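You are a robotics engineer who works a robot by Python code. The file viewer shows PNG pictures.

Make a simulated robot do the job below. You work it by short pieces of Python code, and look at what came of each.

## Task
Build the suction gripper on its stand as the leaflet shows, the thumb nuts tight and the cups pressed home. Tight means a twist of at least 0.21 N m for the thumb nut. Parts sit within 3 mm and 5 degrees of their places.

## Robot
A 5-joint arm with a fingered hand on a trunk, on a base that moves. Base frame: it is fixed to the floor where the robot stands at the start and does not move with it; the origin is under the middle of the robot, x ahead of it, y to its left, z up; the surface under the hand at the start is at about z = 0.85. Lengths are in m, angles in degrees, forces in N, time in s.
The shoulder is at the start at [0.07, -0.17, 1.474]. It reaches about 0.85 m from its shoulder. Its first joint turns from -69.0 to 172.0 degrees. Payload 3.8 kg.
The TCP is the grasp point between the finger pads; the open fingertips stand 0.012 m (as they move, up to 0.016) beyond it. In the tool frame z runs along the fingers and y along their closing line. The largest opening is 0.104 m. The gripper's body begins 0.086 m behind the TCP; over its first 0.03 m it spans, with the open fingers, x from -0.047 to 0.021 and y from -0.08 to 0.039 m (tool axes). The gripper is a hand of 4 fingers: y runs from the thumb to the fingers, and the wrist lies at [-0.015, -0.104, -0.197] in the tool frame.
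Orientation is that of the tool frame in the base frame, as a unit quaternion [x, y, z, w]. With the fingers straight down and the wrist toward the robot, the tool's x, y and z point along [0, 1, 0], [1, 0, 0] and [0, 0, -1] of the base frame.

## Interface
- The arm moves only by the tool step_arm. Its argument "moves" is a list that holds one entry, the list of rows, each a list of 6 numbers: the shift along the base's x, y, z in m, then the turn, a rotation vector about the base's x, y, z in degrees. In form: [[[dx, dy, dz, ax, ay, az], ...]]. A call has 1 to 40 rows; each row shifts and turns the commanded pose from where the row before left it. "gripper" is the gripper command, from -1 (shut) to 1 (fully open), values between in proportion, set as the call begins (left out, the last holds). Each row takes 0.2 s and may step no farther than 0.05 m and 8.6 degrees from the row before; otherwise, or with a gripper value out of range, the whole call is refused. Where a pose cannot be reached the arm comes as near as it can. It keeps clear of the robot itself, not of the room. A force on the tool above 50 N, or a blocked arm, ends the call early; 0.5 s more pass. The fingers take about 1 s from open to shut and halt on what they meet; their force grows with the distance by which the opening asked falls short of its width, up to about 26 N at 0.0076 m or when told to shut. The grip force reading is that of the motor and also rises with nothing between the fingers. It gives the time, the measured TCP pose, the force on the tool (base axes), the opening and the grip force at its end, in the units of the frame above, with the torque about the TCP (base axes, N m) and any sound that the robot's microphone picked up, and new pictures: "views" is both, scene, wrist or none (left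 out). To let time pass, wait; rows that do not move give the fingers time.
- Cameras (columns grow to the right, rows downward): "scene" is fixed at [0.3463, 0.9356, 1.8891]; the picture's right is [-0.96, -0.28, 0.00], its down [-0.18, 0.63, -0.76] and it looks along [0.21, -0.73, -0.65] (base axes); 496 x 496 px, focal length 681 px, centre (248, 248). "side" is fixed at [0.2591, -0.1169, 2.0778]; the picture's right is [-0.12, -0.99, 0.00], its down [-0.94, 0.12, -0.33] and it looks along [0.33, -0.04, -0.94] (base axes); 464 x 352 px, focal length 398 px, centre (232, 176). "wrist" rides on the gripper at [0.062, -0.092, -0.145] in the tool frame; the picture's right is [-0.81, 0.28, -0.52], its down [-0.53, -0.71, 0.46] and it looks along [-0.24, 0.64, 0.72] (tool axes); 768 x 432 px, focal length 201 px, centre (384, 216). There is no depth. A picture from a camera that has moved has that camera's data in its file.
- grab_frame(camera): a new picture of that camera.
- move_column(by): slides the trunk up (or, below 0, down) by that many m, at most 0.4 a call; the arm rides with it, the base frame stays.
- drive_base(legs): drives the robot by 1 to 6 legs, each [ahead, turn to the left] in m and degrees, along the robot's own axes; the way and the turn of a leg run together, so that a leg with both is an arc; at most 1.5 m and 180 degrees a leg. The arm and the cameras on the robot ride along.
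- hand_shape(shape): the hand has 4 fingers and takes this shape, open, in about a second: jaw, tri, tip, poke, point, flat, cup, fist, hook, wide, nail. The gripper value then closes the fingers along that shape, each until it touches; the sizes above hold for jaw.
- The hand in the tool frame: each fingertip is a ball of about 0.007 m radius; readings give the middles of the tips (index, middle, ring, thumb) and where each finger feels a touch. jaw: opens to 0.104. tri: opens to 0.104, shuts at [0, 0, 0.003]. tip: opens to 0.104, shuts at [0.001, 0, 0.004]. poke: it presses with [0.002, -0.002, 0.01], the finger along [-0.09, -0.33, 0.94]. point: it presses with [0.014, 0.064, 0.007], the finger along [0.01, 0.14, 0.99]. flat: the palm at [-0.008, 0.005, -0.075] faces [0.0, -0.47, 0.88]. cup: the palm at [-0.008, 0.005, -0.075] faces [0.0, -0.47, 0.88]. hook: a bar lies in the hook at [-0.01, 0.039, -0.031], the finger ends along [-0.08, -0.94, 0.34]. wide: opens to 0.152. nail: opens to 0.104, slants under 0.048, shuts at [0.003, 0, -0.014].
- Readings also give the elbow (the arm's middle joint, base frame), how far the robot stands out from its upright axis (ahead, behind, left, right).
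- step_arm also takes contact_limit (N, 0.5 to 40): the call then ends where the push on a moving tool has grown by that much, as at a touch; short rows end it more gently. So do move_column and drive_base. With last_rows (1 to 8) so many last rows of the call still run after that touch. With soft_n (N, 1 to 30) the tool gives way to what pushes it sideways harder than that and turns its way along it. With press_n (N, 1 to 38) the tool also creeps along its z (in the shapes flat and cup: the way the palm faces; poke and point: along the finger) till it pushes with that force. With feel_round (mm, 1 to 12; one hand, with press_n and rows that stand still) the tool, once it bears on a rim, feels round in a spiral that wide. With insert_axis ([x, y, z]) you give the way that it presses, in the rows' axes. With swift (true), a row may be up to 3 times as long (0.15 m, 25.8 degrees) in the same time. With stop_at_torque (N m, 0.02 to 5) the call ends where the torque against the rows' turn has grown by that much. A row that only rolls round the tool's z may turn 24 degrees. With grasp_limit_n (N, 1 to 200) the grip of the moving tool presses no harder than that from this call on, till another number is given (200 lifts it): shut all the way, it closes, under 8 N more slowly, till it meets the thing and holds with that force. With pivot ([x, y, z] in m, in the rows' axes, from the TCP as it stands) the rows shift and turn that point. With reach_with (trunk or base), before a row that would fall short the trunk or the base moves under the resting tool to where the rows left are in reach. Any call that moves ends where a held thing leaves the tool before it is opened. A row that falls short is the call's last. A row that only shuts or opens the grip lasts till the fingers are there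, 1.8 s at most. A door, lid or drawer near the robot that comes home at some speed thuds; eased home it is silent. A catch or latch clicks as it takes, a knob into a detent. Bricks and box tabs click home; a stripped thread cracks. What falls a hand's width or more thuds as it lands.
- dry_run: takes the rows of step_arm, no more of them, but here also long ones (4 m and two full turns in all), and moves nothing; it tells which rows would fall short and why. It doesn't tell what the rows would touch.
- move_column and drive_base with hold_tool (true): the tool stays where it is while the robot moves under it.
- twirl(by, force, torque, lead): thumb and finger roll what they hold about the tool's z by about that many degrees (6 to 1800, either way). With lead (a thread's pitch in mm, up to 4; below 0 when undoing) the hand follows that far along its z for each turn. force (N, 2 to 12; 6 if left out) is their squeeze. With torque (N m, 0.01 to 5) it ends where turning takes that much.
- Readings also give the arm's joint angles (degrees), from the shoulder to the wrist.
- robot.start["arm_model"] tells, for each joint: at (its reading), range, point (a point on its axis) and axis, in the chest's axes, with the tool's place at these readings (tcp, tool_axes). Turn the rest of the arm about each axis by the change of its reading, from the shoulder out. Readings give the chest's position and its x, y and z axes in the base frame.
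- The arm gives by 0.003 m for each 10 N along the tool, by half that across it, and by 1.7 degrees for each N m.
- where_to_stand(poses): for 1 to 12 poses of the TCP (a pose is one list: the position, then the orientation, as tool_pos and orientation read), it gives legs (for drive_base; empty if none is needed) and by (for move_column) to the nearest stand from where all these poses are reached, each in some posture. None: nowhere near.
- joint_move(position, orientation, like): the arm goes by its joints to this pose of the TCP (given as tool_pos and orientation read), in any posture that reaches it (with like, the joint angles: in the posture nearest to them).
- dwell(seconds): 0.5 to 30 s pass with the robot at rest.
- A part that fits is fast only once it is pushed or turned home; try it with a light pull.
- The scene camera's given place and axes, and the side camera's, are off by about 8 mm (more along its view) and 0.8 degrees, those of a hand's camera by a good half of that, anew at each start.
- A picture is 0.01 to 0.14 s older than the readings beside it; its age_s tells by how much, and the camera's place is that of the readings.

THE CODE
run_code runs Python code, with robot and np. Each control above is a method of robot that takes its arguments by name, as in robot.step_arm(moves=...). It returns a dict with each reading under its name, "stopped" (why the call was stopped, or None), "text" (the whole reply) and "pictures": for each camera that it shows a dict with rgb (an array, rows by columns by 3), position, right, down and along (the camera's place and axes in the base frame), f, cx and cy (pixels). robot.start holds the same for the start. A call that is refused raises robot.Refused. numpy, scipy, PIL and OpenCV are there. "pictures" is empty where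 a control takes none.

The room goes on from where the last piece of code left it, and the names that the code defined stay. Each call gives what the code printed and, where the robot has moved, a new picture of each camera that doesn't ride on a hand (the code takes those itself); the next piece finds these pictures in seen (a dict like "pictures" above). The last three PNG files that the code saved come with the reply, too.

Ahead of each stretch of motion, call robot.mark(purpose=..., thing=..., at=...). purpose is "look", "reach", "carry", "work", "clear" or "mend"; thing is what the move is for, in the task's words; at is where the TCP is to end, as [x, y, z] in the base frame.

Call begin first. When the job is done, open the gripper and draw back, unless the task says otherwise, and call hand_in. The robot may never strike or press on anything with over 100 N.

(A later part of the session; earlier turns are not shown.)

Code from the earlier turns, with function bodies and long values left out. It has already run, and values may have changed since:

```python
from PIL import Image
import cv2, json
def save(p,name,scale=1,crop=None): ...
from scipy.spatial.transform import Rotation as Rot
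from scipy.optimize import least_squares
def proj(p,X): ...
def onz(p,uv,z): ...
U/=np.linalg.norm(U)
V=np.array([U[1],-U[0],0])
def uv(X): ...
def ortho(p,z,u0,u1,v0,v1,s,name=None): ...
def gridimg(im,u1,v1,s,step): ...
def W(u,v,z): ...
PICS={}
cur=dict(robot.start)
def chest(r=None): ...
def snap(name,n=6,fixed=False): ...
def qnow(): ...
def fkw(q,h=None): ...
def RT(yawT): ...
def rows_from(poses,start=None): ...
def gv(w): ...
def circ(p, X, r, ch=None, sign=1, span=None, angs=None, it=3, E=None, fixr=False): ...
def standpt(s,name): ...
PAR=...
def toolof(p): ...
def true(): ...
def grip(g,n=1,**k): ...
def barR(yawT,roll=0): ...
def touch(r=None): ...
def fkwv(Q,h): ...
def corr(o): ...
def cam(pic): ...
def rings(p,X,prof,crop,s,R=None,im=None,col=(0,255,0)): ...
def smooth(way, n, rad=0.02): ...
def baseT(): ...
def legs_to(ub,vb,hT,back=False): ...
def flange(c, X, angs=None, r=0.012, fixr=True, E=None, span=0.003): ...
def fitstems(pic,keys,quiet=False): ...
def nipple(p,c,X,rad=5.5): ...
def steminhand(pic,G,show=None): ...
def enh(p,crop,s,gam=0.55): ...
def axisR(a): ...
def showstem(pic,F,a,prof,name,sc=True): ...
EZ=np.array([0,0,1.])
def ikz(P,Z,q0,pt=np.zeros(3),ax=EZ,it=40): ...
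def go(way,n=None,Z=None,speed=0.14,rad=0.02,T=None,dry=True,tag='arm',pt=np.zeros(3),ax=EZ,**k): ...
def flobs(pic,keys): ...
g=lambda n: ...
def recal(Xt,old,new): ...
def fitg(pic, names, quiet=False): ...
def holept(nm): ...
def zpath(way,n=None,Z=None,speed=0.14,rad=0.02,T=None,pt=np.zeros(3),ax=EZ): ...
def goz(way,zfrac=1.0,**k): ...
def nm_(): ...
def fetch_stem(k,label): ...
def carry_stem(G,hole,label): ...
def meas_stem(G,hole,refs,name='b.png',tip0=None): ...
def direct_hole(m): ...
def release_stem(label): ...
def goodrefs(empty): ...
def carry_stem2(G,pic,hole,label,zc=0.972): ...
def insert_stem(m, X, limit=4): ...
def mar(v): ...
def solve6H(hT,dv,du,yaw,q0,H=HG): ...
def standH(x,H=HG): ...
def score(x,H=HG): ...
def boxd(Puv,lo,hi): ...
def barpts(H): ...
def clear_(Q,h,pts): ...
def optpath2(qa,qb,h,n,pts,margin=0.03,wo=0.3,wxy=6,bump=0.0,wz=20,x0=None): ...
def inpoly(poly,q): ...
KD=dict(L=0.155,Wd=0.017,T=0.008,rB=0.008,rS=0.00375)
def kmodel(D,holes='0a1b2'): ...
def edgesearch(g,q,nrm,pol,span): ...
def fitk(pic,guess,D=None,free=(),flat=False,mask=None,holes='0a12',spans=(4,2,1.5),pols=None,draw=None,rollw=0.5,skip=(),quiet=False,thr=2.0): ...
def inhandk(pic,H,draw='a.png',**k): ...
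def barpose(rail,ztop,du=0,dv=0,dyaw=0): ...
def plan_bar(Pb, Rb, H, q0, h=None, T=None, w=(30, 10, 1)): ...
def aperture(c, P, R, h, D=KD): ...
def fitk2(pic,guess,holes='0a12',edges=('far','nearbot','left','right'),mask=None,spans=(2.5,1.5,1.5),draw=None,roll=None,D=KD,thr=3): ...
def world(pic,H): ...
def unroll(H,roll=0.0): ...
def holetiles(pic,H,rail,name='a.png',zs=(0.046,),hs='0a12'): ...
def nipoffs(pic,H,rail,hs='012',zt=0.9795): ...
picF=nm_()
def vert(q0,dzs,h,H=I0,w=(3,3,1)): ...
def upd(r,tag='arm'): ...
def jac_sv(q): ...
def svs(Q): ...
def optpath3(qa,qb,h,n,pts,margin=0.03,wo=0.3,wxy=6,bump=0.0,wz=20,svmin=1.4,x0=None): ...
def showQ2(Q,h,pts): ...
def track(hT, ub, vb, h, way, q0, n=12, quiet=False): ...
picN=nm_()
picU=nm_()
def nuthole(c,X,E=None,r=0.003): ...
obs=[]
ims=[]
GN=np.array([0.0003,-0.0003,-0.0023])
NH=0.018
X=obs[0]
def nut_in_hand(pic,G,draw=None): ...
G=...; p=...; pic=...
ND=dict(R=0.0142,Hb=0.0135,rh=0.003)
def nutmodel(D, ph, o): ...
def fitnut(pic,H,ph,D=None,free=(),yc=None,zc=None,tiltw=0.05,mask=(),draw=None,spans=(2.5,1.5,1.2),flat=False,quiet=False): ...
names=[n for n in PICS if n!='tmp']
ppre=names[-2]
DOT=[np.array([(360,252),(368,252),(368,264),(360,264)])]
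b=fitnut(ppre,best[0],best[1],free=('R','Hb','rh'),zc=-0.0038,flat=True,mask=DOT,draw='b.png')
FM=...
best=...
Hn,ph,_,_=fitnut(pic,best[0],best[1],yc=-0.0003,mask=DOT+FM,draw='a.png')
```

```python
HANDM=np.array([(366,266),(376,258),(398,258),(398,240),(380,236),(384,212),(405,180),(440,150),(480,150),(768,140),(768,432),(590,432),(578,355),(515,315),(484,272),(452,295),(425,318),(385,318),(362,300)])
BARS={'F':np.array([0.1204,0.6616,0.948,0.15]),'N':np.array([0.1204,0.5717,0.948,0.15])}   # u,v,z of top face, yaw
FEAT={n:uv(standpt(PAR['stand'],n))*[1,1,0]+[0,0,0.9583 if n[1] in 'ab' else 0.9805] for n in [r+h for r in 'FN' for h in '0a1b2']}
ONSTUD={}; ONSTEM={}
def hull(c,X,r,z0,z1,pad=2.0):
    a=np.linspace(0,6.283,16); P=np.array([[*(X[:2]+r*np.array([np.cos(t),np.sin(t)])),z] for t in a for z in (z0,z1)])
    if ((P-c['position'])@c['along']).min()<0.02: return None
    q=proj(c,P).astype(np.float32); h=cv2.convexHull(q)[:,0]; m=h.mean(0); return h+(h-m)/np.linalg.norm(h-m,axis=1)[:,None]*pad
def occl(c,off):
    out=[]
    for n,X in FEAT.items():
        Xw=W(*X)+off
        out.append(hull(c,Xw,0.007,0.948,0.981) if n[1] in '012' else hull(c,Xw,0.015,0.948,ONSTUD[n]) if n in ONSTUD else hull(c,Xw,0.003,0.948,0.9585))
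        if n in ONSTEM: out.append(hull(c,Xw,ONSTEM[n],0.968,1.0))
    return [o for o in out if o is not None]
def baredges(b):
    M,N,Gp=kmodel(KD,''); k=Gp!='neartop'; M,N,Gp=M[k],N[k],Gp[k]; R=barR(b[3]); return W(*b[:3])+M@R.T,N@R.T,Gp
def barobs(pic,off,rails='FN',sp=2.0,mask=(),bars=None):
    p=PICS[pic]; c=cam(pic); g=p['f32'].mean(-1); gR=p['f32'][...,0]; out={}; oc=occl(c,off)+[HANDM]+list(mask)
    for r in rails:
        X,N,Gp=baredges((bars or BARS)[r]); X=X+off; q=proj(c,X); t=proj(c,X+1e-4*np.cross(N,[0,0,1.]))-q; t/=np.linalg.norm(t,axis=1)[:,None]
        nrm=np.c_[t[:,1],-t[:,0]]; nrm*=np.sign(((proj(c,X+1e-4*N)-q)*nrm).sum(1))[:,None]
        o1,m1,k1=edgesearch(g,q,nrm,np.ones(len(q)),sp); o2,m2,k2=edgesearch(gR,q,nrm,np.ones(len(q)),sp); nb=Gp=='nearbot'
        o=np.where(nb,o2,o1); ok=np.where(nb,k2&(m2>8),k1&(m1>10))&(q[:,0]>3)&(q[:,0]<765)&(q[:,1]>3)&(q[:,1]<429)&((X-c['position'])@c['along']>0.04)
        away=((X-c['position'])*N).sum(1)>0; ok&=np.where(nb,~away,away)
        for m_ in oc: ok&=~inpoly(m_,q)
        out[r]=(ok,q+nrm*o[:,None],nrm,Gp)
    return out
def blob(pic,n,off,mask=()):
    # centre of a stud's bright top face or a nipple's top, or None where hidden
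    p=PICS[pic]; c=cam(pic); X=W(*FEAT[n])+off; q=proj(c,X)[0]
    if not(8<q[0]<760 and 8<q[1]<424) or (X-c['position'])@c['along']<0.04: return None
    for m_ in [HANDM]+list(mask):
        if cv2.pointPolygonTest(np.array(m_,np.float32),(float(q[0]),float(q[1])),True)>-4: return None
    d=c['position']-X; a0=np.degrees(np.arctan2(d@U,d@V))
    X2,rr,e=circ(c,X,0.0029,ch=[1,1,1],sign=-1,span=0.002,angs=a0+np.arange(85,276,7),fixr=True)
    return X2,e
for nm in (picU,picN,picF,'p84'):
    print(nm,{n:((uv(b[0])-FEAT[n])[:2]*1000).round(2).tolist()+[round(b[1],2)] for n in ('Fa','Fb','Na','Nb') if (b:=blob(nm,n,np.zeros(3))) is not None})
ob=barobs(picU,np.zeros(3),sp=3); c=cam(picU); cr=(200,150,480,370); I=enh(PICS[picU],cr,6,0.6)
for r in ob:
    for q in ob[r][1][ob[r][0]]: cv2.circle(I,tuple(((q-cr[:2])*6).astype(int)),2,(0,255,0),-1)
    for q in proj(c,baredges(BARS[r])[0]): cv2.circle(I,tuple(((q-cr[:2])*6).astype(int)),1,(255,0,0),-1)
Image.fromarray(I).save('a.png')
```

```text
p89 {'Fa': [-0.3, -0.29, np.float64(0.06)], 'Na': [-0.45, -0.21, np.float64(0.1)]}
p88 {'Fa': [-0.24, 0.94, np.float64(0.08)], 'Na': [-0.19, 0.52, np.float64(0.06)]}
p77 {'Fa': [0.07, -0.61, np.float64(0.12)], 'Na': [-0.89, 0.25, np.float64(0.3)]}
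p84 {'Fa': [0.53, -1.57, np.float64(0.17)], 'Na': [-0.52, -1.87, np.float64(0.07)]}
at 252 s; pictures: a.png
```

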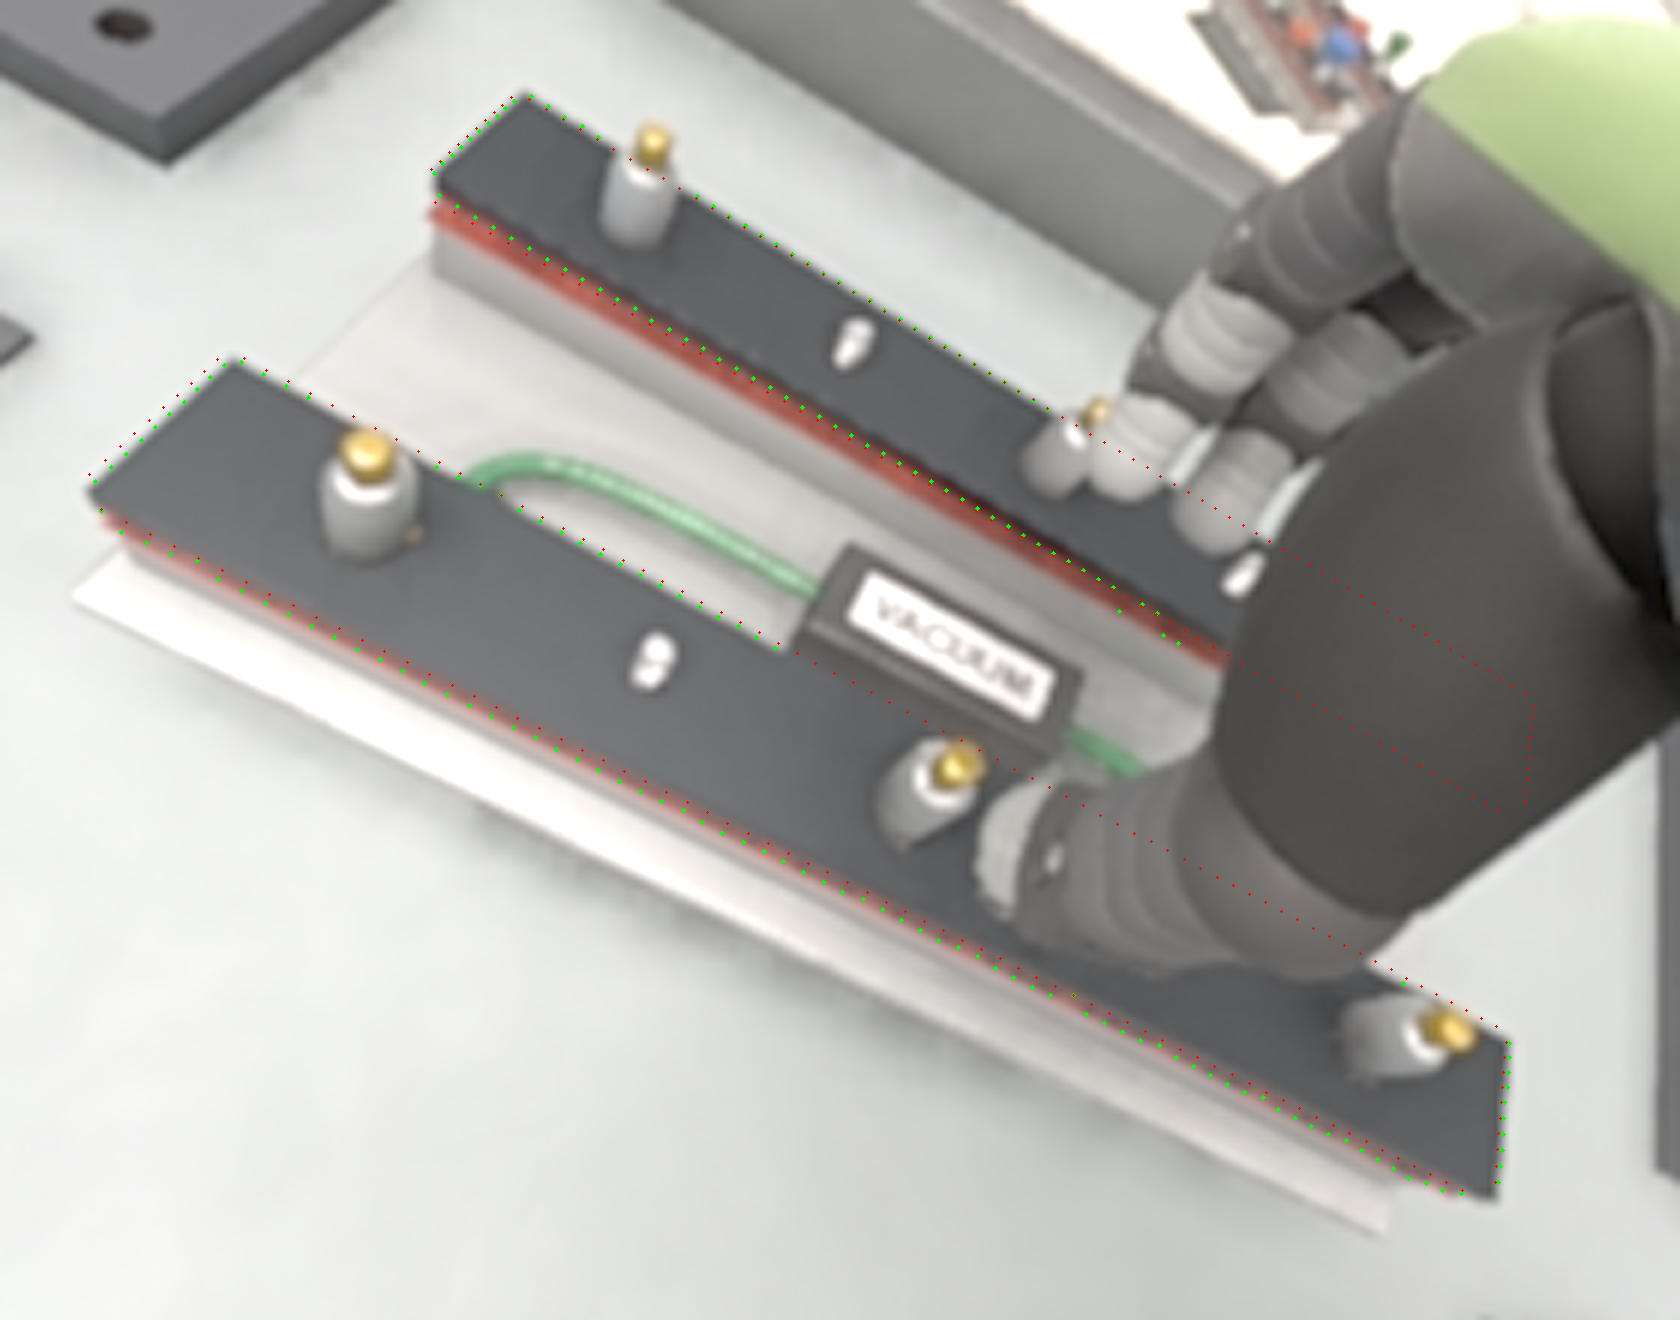

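```python
def arrived(Pw,pt=np.zeros(3),tol=0.006):
    T=true(); d=np.linalg.norm(T[0]+T[1]@pt-Pw); assert d<tol,'did not arrive: %.1f mm off'%(d*1000)
def yaw_at(X):
    return track(baseT()[1],*uv(chest()[0]),[uv(X)],(5,5,100,-70,10),quiet=True)[0][1]
def carry_nut(H,stud,label,g=0.0155):
    X=W(*FEAT[stud]); robot.mark(purpose='carry',thing=label,at=list(map(float,X+[0,0,0.012])))
    R=RT(yaw_at(X)); top=X-R[:,0]*0.016+[0,0,0.040]; T=true(); t0=T[0]+T[1]@H[0]; a=uv(t0); b=uv(top)
    way=[t0+[0,0,0.03],W(max(a[0]+0.05,-0.13),a[1]+0.01,0.985),W(-0.06,a[1]+(b[1]-a[1])*0.3,1.015),W(b[0]-0.03,b[1]-(b[1]-a[1])*0.1,1.015),top]
    go(way,speed=0.17,rad=0.025,pt=H[0],T=T,**({} if g is None else dict(gripper=gv(g)))); touch(); arrived(top,H[0])
carry_nut(Hn,'Fa','first thumb nut')
pic1=nm_(); p=snap(pic1,8,True); save(p,'b.png',2)
Hn,ph,_,_=fitnut(pic1,Hn,ph,yc=-0.0003,mask=DOT+FM,draw='a.png')
```

```text
arm t=255.3 uvz [0.1603 0.6726 0.9943] yawT 28.41 tilt 0.02 -0.49 F [-0.9, -0.3, 0.6] w 0.0219 ff 10.5 q [ 17.6  -5.3  83.5 -64.9  -8.5] chest 1.4794 
   touch [[0.0011, 0.013, 0.0033], None, None, [-0.0017, -0.0129, 0.0042]] {}
  nut [ 1.82  0.37 -2.83] tilt [ 1.6 -0.6] ph 3 {'ridge': (11, -0.14, 0.25), 'bot': (6, 0.24, 0.24), 'top': (15, 0.25, 0.25), 'hole': (18, -0.09, 0.16)} {} cost 1.25
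at 255 s; pictures: scene, side, b.png, a.png
```

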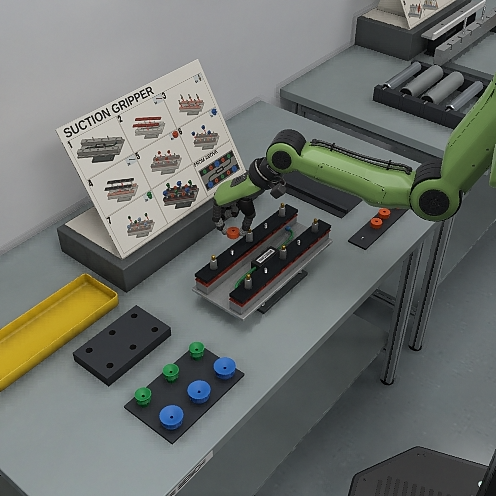

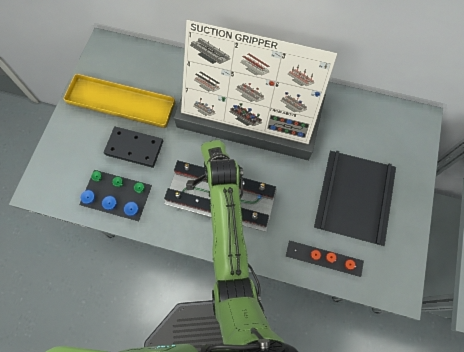

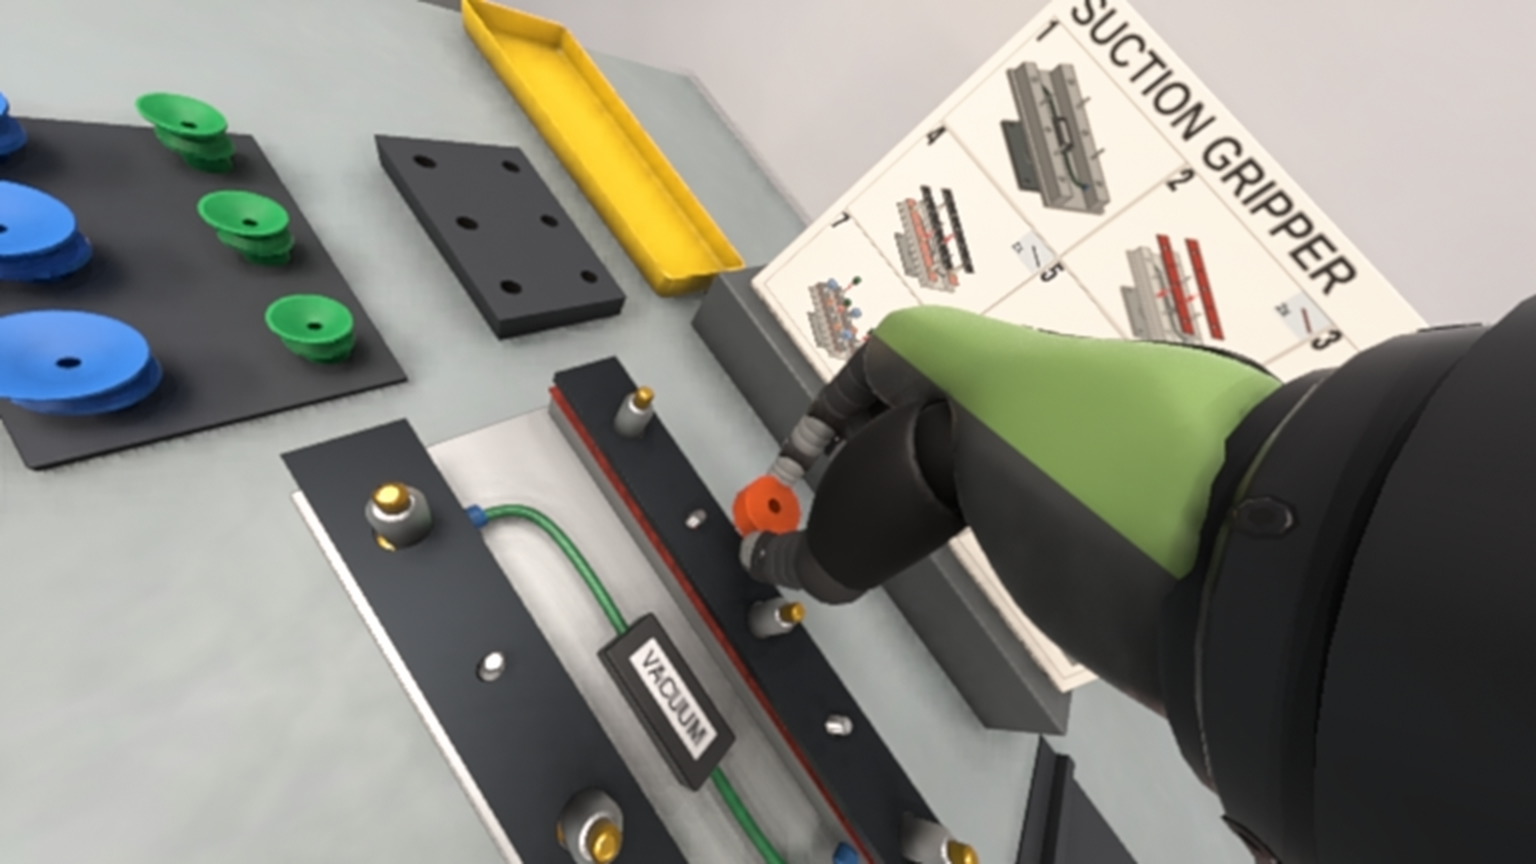

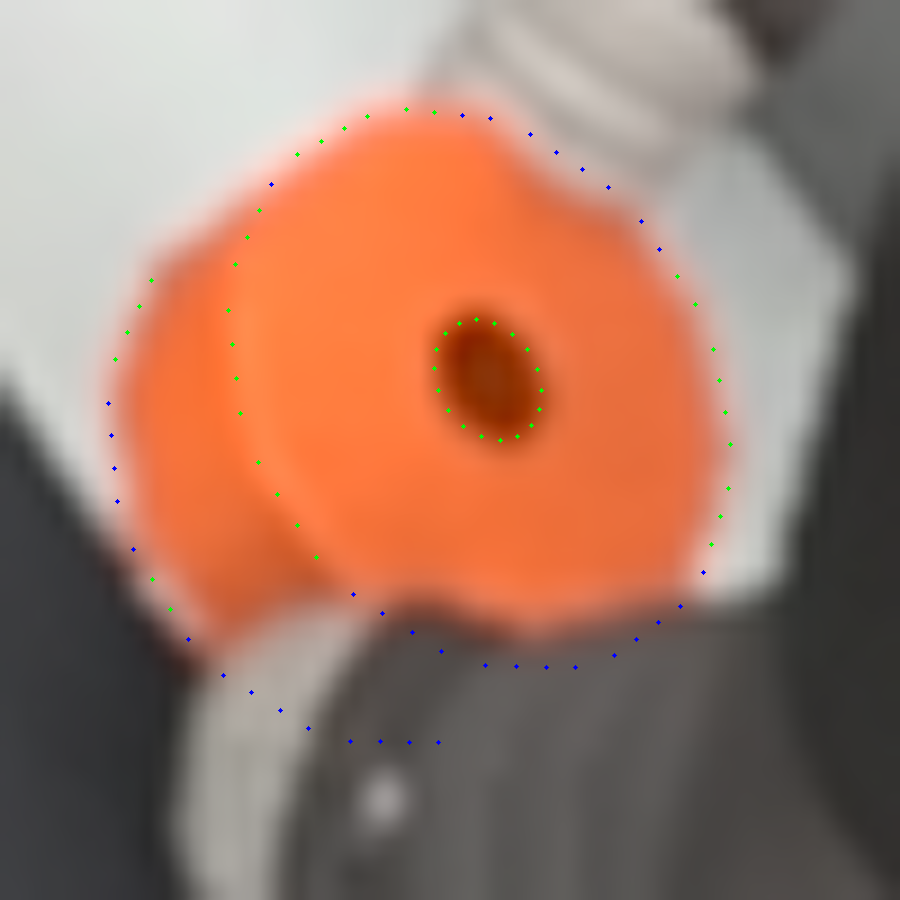

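```python
cs=cam('sc'); Pn,Rn=world(pic1,Hn); q=proj(cs,Pn)[0]; cr=(int(q[0])-14,int(q[1])-10,int(q[0])+14,int(q[1])+18)
a=enh(p['sc'],cr,28,0.8); b=rings(cs,Pn,[(0.0139,0),(0.0139,0.012),(0.007,0.018)],cr,28,im=enh(p['sc'],cr,28,0.8),R=Rn)
Image.fromarray(np.hstack([a,b])).save('a.png')
ims=[]
for k in ('sd','sc'):
    cc=dict(cam(k)); cc['f32']=p[k]['f32']; cc['rgb']=p[k]['rgb']
    im=ortho(cc,0.860,-0.36,-0.10,0.48,0.58,0.0002); im=(255*(im/255.)**0.6).astype(np.uint8); ims.append(gridimg(im,-0.10,0.58,0.0002,0.02))
Image.fromarray(np.vstack(ims)).save('b.png')
```

```text
at 255 s; pictures: a.png, b.png
```

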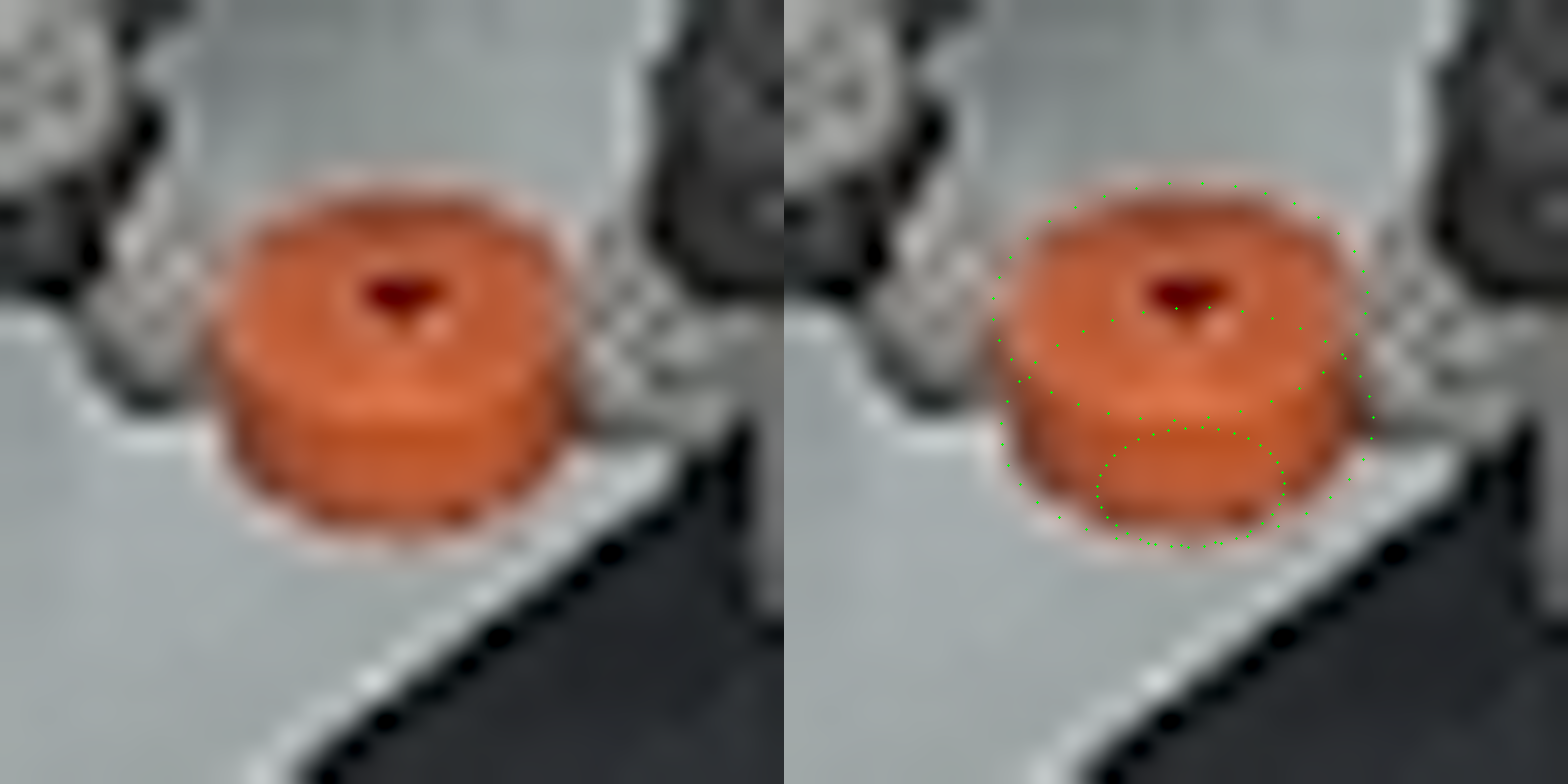

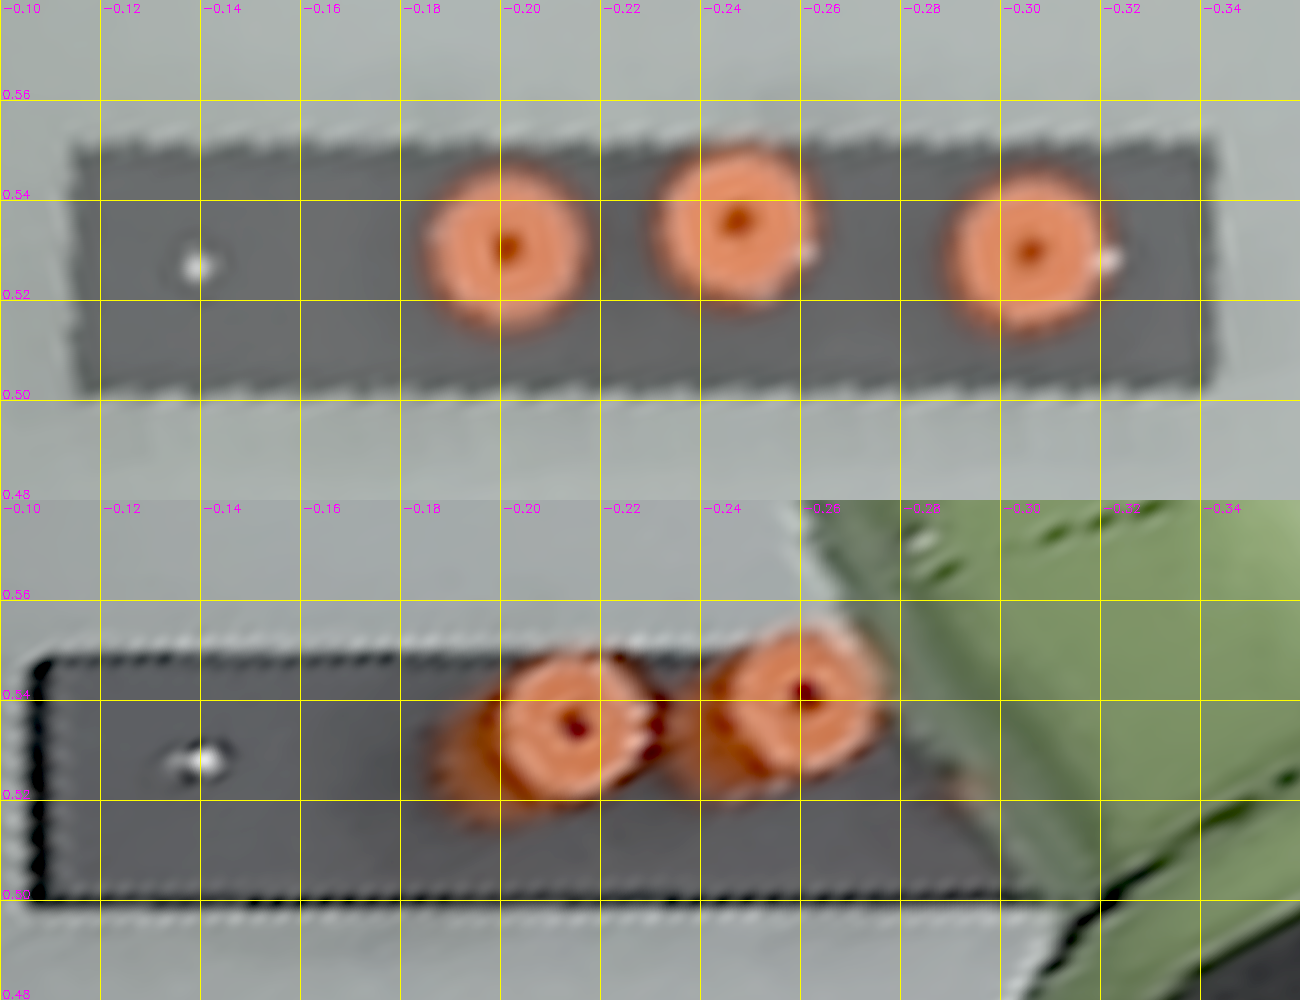

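```python
def nipblob(pic,X,rad=None):
    p=PICS[pic]; c=cam(pic); q=proj(c,X)[0]; d=(X-c['position'])@c['along']
    if not(10<q[0]<758 and 10<q[1]<422) or d<0.04: return None
    if cv2.pointPolygonTest(np.array(HANDM,np.float32),(float(q[0]),float(q[1])),True)>-5: return None
    im=p['f32']; g=im[...,0]-im[...,2]; rad=0.0075*c['f']/d*1.25; yy,xx=np.mgrid[0:432,0:768]+0.5
    ok=(im[...,1]>0.62*im[...,0])
    for _ in range(3):
        w=np.clip(g-25,0,20)*(np.hypot(xx-q[0],yy-q[1])<rad)*ok
        if w.sum()<50: return None
        q=np.array([(w*xx).sum(),(w*yy).sum()])/w.sum()
    return q
def studblob(pic,X):
    p=PICS[pic]; c=cam(pic); q=proj(c,X)[0]; d=(X-c['position'])@c['along']
    if not(10<q[0]<758 and 10<q[1]<422) or d<0.04: return None
    if cv2.pointPolygonTest(np.array(HANDM,np.float32),(float(q[0]),float(q[1])),True)>-6: return None
    g=p['f32'].mean(-1); rad=0.009*c['f']/d; yy,xx=np.mgrid[0:432,0:768]+0.5
    for _ in range(3):
        rr=np.hypot(xx-q[0],yy-q[1]); bg=np.median(g[(rr<rad*1.15)&(rr>rad*0.9)]); w=np.clip(g-bg-15,0,30)*(rr<rad); q=np.array([(w*xx).sum(),(w*yy).sum()])/w.sum()
    return q
ZS=0.9530; ZN=0.9765
def marks(pic,off=np.zeros(3),skip=()):
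    out={}
    for n,X in FEAT.items():
        if n in skip or n in ONSTUD or n in ONSTEM: continue
        z=ZS if n[1] in 'ab' else ZN; q=(studblob if n[1] in 'ab' else nipblob)(pic,W(X[0],X[1],z)+off)
        if q is not None: out[n]=(q,z)
    return out
c=cam(pic1); mk1=marks(pic1)
for n,(q,z) in mk1.items(): print(n,((uv(onz(c,q,z))-FEAT[n])[:2]*1000).round(2), (((uv(b[0])-FEAT[n])[:2]*1000).round(2),round(b[1],2)) if n[1] in 'ab' and (b:=blob(pic1,n,np.zeros(3))) else '')
tiles=[]
for n in ('Fa','Fb','Na'):
    X=W(*FEAT[n]); q=proj(c,X-[0,0,0.005])[0]; cr=(int(q[0])-12,int(q[1])-12,int(q[0])+12,int(q[1])+12)
    tiles.append(rings(c,X,[(0.0024,0),(0.003,-0.001),(0.003,-0.0103)],cr,26,im=enh(p,cr,26,0.9)))
Image.fromarray(np.hstack(tiles)).save('a.png')
```

```text
F0 [2.06 0.18] 
Fa [ 0.96 -0.85] (array([ 0.99, -0.84]), np.float64(0.1))
Fb [ 0.8  -0.82] (array([ 1.09, -0.69]), np.float64(0.08))
N0 [ 1.35 -1.03] 
Na [ 0.14 -1.2 ] (array([ 0.71, -1.23]), np.float64(0.19))
N1 [-0.1  -1.09]
at 255 s; pictures: a.png
```

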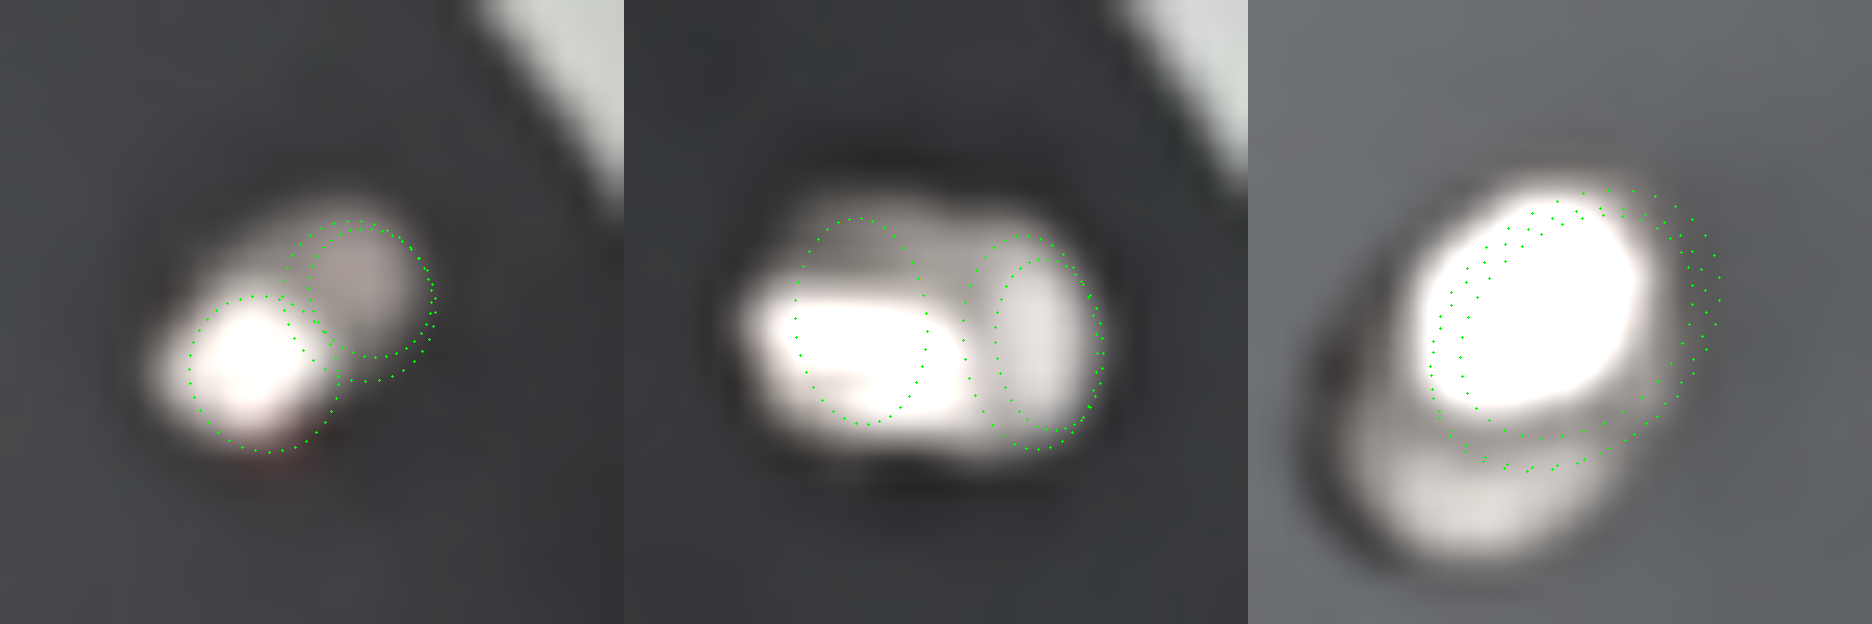

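```python
def setmarks(pic,off=np.zeros(3)):
    c=cam(pic); return {n:onz(c,q,z+off[2]) for n,(q,z) in marks(pic,off).items()}
def relocate(pic,LM,skip=()):
    # shift of the landmarks (set in an earlier picture) in this picture's frame
    c=cam(pic); off=np.zeros(3)
    for it in range(2):
        ob={n:q for n,X in LM.items() if n not in skip and (q:=(studblob if n[1] in 'ab' else nipblob)(pic,X+off)) is not None}
        P=np.array([LM[n] for n in ob]); O=np.array(list(ob.values())); m_=P.mean(0)
        mk=lambda x,P:(P-m_)@Rot.from_rotvec([0,0,x[3]*1e-3]).as_matrix().T+m_+x[:3]/1000
        s=least_squares(lambda x:np.r_[(proj(c,mk(x,P))-O).ravel()/0.15,x[2]/1.0,x[3]/1.0],np.zeros(4),loss='soft_l1'); off=s.x[:3]/1000
    print('  relocate',dict(zip(ob,(s.fun[:-2]*0.15).reshape(-1,2).round(2).tolist())),'off',(uv(off)*1000).round(2),'yaw %.2f'%np.degrees(s.x[3]*1e-3))
    return lambda X:mk(s.x,X[None])[0]
print(cur['fingertips'])
LM=setmarks(pic1); S1=(blob(pic1,'Fa',np.zeros(3))[0]+np.r_[LM['Fa'][:2],0.9583])/2
Hn=(np.array([0.0022,-0.0002,-0.0037]),Rot.from_rotvec(np.radians([0.7,0,0])).as_matrix())
hub=Hn[0]+Hn[1][:,2]*NH
goz([S1+[0,0,0.010],S1+[0,0,0.003]],zfrac=0.7,n=5,rad=0.004,T=toolof(PICS[pic1]),pt=hub,ax=Hn[1][:,2]); touch()
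pic2=nm_(); p=snap(pic2,8,True); f=relocate(pic2,LM,skip=('Fa',)); S2=f(S1)
H2n,ph,_,_=fitnut(pic2,Hn,ph,yc=-0.0002,mask=FM,draw='a.png')
for H in (Hn,H2n):
    P,R=world(pic2,H); print('hub-stud',(uv(P+R[:,2]*NH-S2)*1000).round(2),'top-stud',(uv(P-S2)*1000).round(2),'axis',np.degrees(uv(R[:,2])[:2]).round(1))
def scenecheck(pic,stud,P,R,S,name='b.png'):
    p=PICS[pic]; cs=cam('sc'); X=W(*FEAT[stud]); q=proj(cs,X)[0]; cr=(int(q[0])-12,int(q[1])-16,int(q[0])+12,int(q[1])+10)
    a=enh(p['sc'],cr,30,0.8); b=rings(cs,X+(P-S),[(0.003,0),(0.0139,0),(0.0139,0.012)],cr,30,im=a.copy(),R=R); b=rings(cs,X,[(0.003,-0.0103),(0.003,-0.005)],cr,30,im=b,col=(255,0,0))
    Image.fromarray(np.hstack([a,b])).save(name)
scenecheck(pic2,'Fa',*world(pic2,Hn),S2)
```

```text
[[0.0003, 0.0169, 0.0039], [-0.0094, -0.002, -0.0597], [-0.0249, -0.0045, -0.0657], [-0.001, -0.0179, 0.0033]]
arm t=256.8 uvz [0.1758 0.6625 0.9755] yawT 30.68 tilt 0.19 0.74 F [0.7, -1.2, 0.2] w 0.0237 ff 12.1 q [ 16.5  -7.   80.8 -60.2 -11. ] chest 1.4794 
   touch [[0.0017, 0.0127, 0.0025], None, None, [-0.0006, -0.0135, 0.0025]] {}
  relocate {'F0': [-0.08, -0.31], 'Fb': [-0.23, 0.0], 'N0': [-0.01, -0.05], 'Na': [0.98, 0.53]} off [-0.19 -0.69  0.21] yaw -0.05
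  nut [ 2.65 -0.13 -3.07] tilt [-0.   2.4] ph 0 {'ridge': (9, -0.32, 0.32), 'bot': (11, 0.11, 0.11), 'top': (12, 0.18, 0.18), 'hole': (18, -0.05, 0.14)} {} cost 1.00
hub-stud [ 1.15 -0.59  3.1 ] top-stud [ 1.12 -0.58 21.1 ] axis [ 0.1 -0. ]
hub-stud [ 2.35 -0.93  2.5 ] top-stud [ 1.55 -0.75 20.48] axis [ 2.5 -0.6]
at 257 s; pictures: scene, side, a.png, b.png
```

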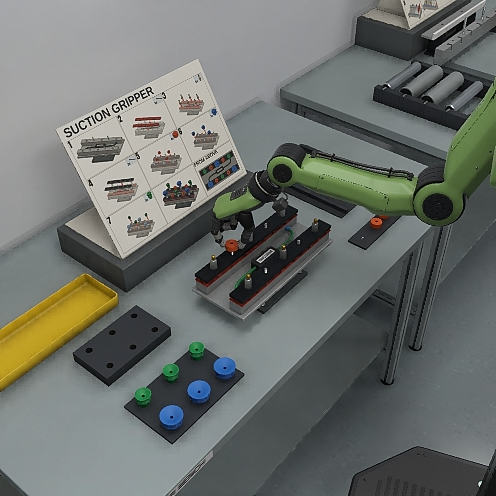

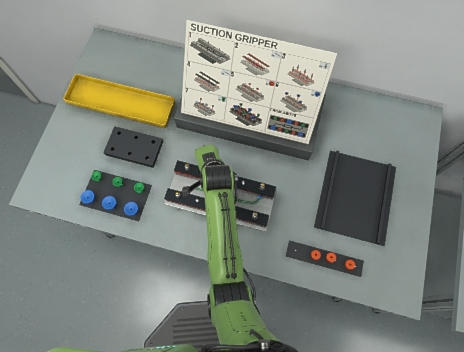

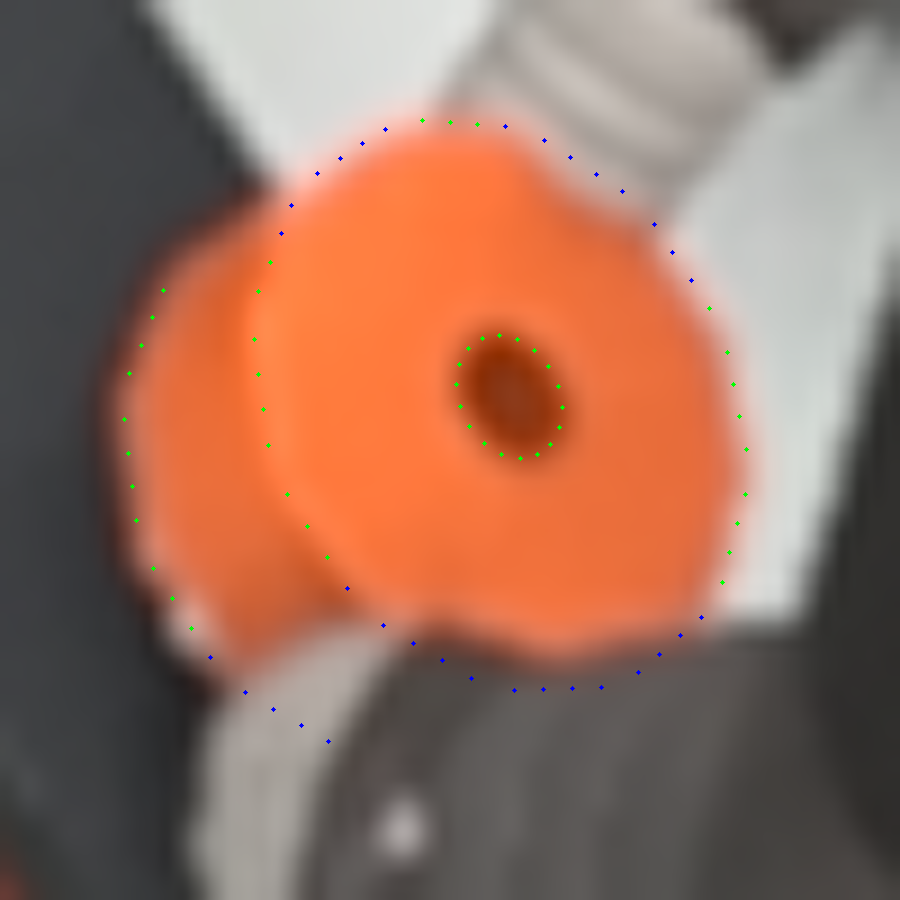

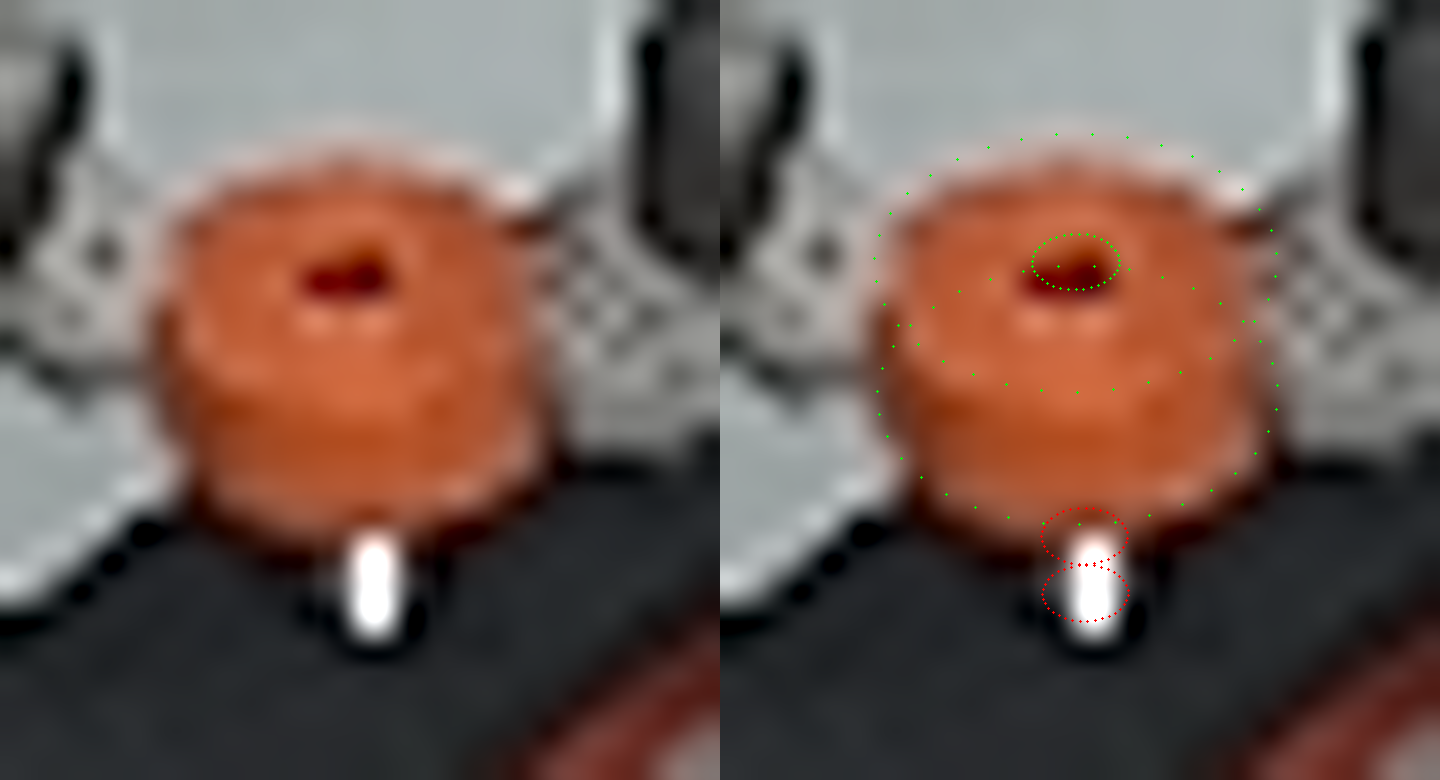

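```python
def shiftz(steps,pt=np.zeros(3),**k):
    # steps: list of cumulative (du,dv,dz) in mm for a tool-frame point, tool axis kept
    q0=qnow(); Mp,Mr=fkw(q0); P=np.array([Mp+Mr@pt+W(*(np.array(s)/1000)) for s in steps])
    Q=ikz(P,np.tile(Mr[:,2],(len(P),1)),q0,pt,EZ); Pm,Rm=fkwv(Q,chest()[0][2])
    return upd(robot.step_arm(moves=[rows_from(list(zip(Pm,Rm)),(Mp,Mr))],**k),'shift')
shiftz([(-1.7,0.3,-0.5)]+[(-1.7,0.3,-z) for z in (1.5,3,4.5,6,7.5,9,10.5)],pt=hub,contact_limit=2.5); touch()
pic3=nm_(); p=snap(pic3,8,True); f=relocate(pic3,LM,skip=('Fa','Na')); S3=f(S1)
H3n,ph,_,_=fitnut(pic3,Hn,ph,yc=-0.0002,mask=FM,draw='a.png')
for H in (Hn,H3n):
    P,R=world(pic3,H); print('hub-stud',(uv(P+R[:,2]*NH-S3)*1000).round(2),'top-stud',(uv(P-S3)*1000).round(2),'axis',np.degrees(uv(R[:,2])[:2]).round(1))
scenecheck(pic3,'Fa',*world(pic3,H3n),S3)
```

```text
shift t=259.0 uvz [0.1745 0.6619 0.9671] yawT 30.52 tilt -0.04 0.65 F [-0.7, -0.4, 0.3] w 0.0229 ff 15.4 q [ 16.4  -6.8  79.3 -58.6 -10.9] chest 1.4783 STOP:stopped in row 8: the force on the tool changed by as much as was asked; the commanded pose now lies on the row's line, as far along as the tool got
   touch [[0.0016, 0.0131, 0.0031], None, None, [-0.0011, -0.0133, 0.0029]] {}
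  relocate {'F0': [-0.01, -0.21], 'Fb': [-0.07, 0.09], 'N0': [0.05, 0.03]} off [-0.69  1.11 -0.21] yaw 0.03
  nut [ 2.71 -0.09 -3.76] tilt [-0.   0.5] ph 2 {'ridge': (10, -0.24, 0.24), 'bot': (11, 0.1, 0.1), 'top': (17, 0.2, 0.23), 'hole': (18, -0.01, 0.15)} {} cost 0.93
hub-stud [-0.21 -0.78 -4.94] top-stud [-0.2  -0.84 13.06] axis [-0.   0.2]
hub-stud [ 0.53 -0.82 -4.88] top-stud [ 0.3  -1.   13.12] axis [0.8 0.6]
at 259 s; pictures: scene, side, a.png, b.png
```

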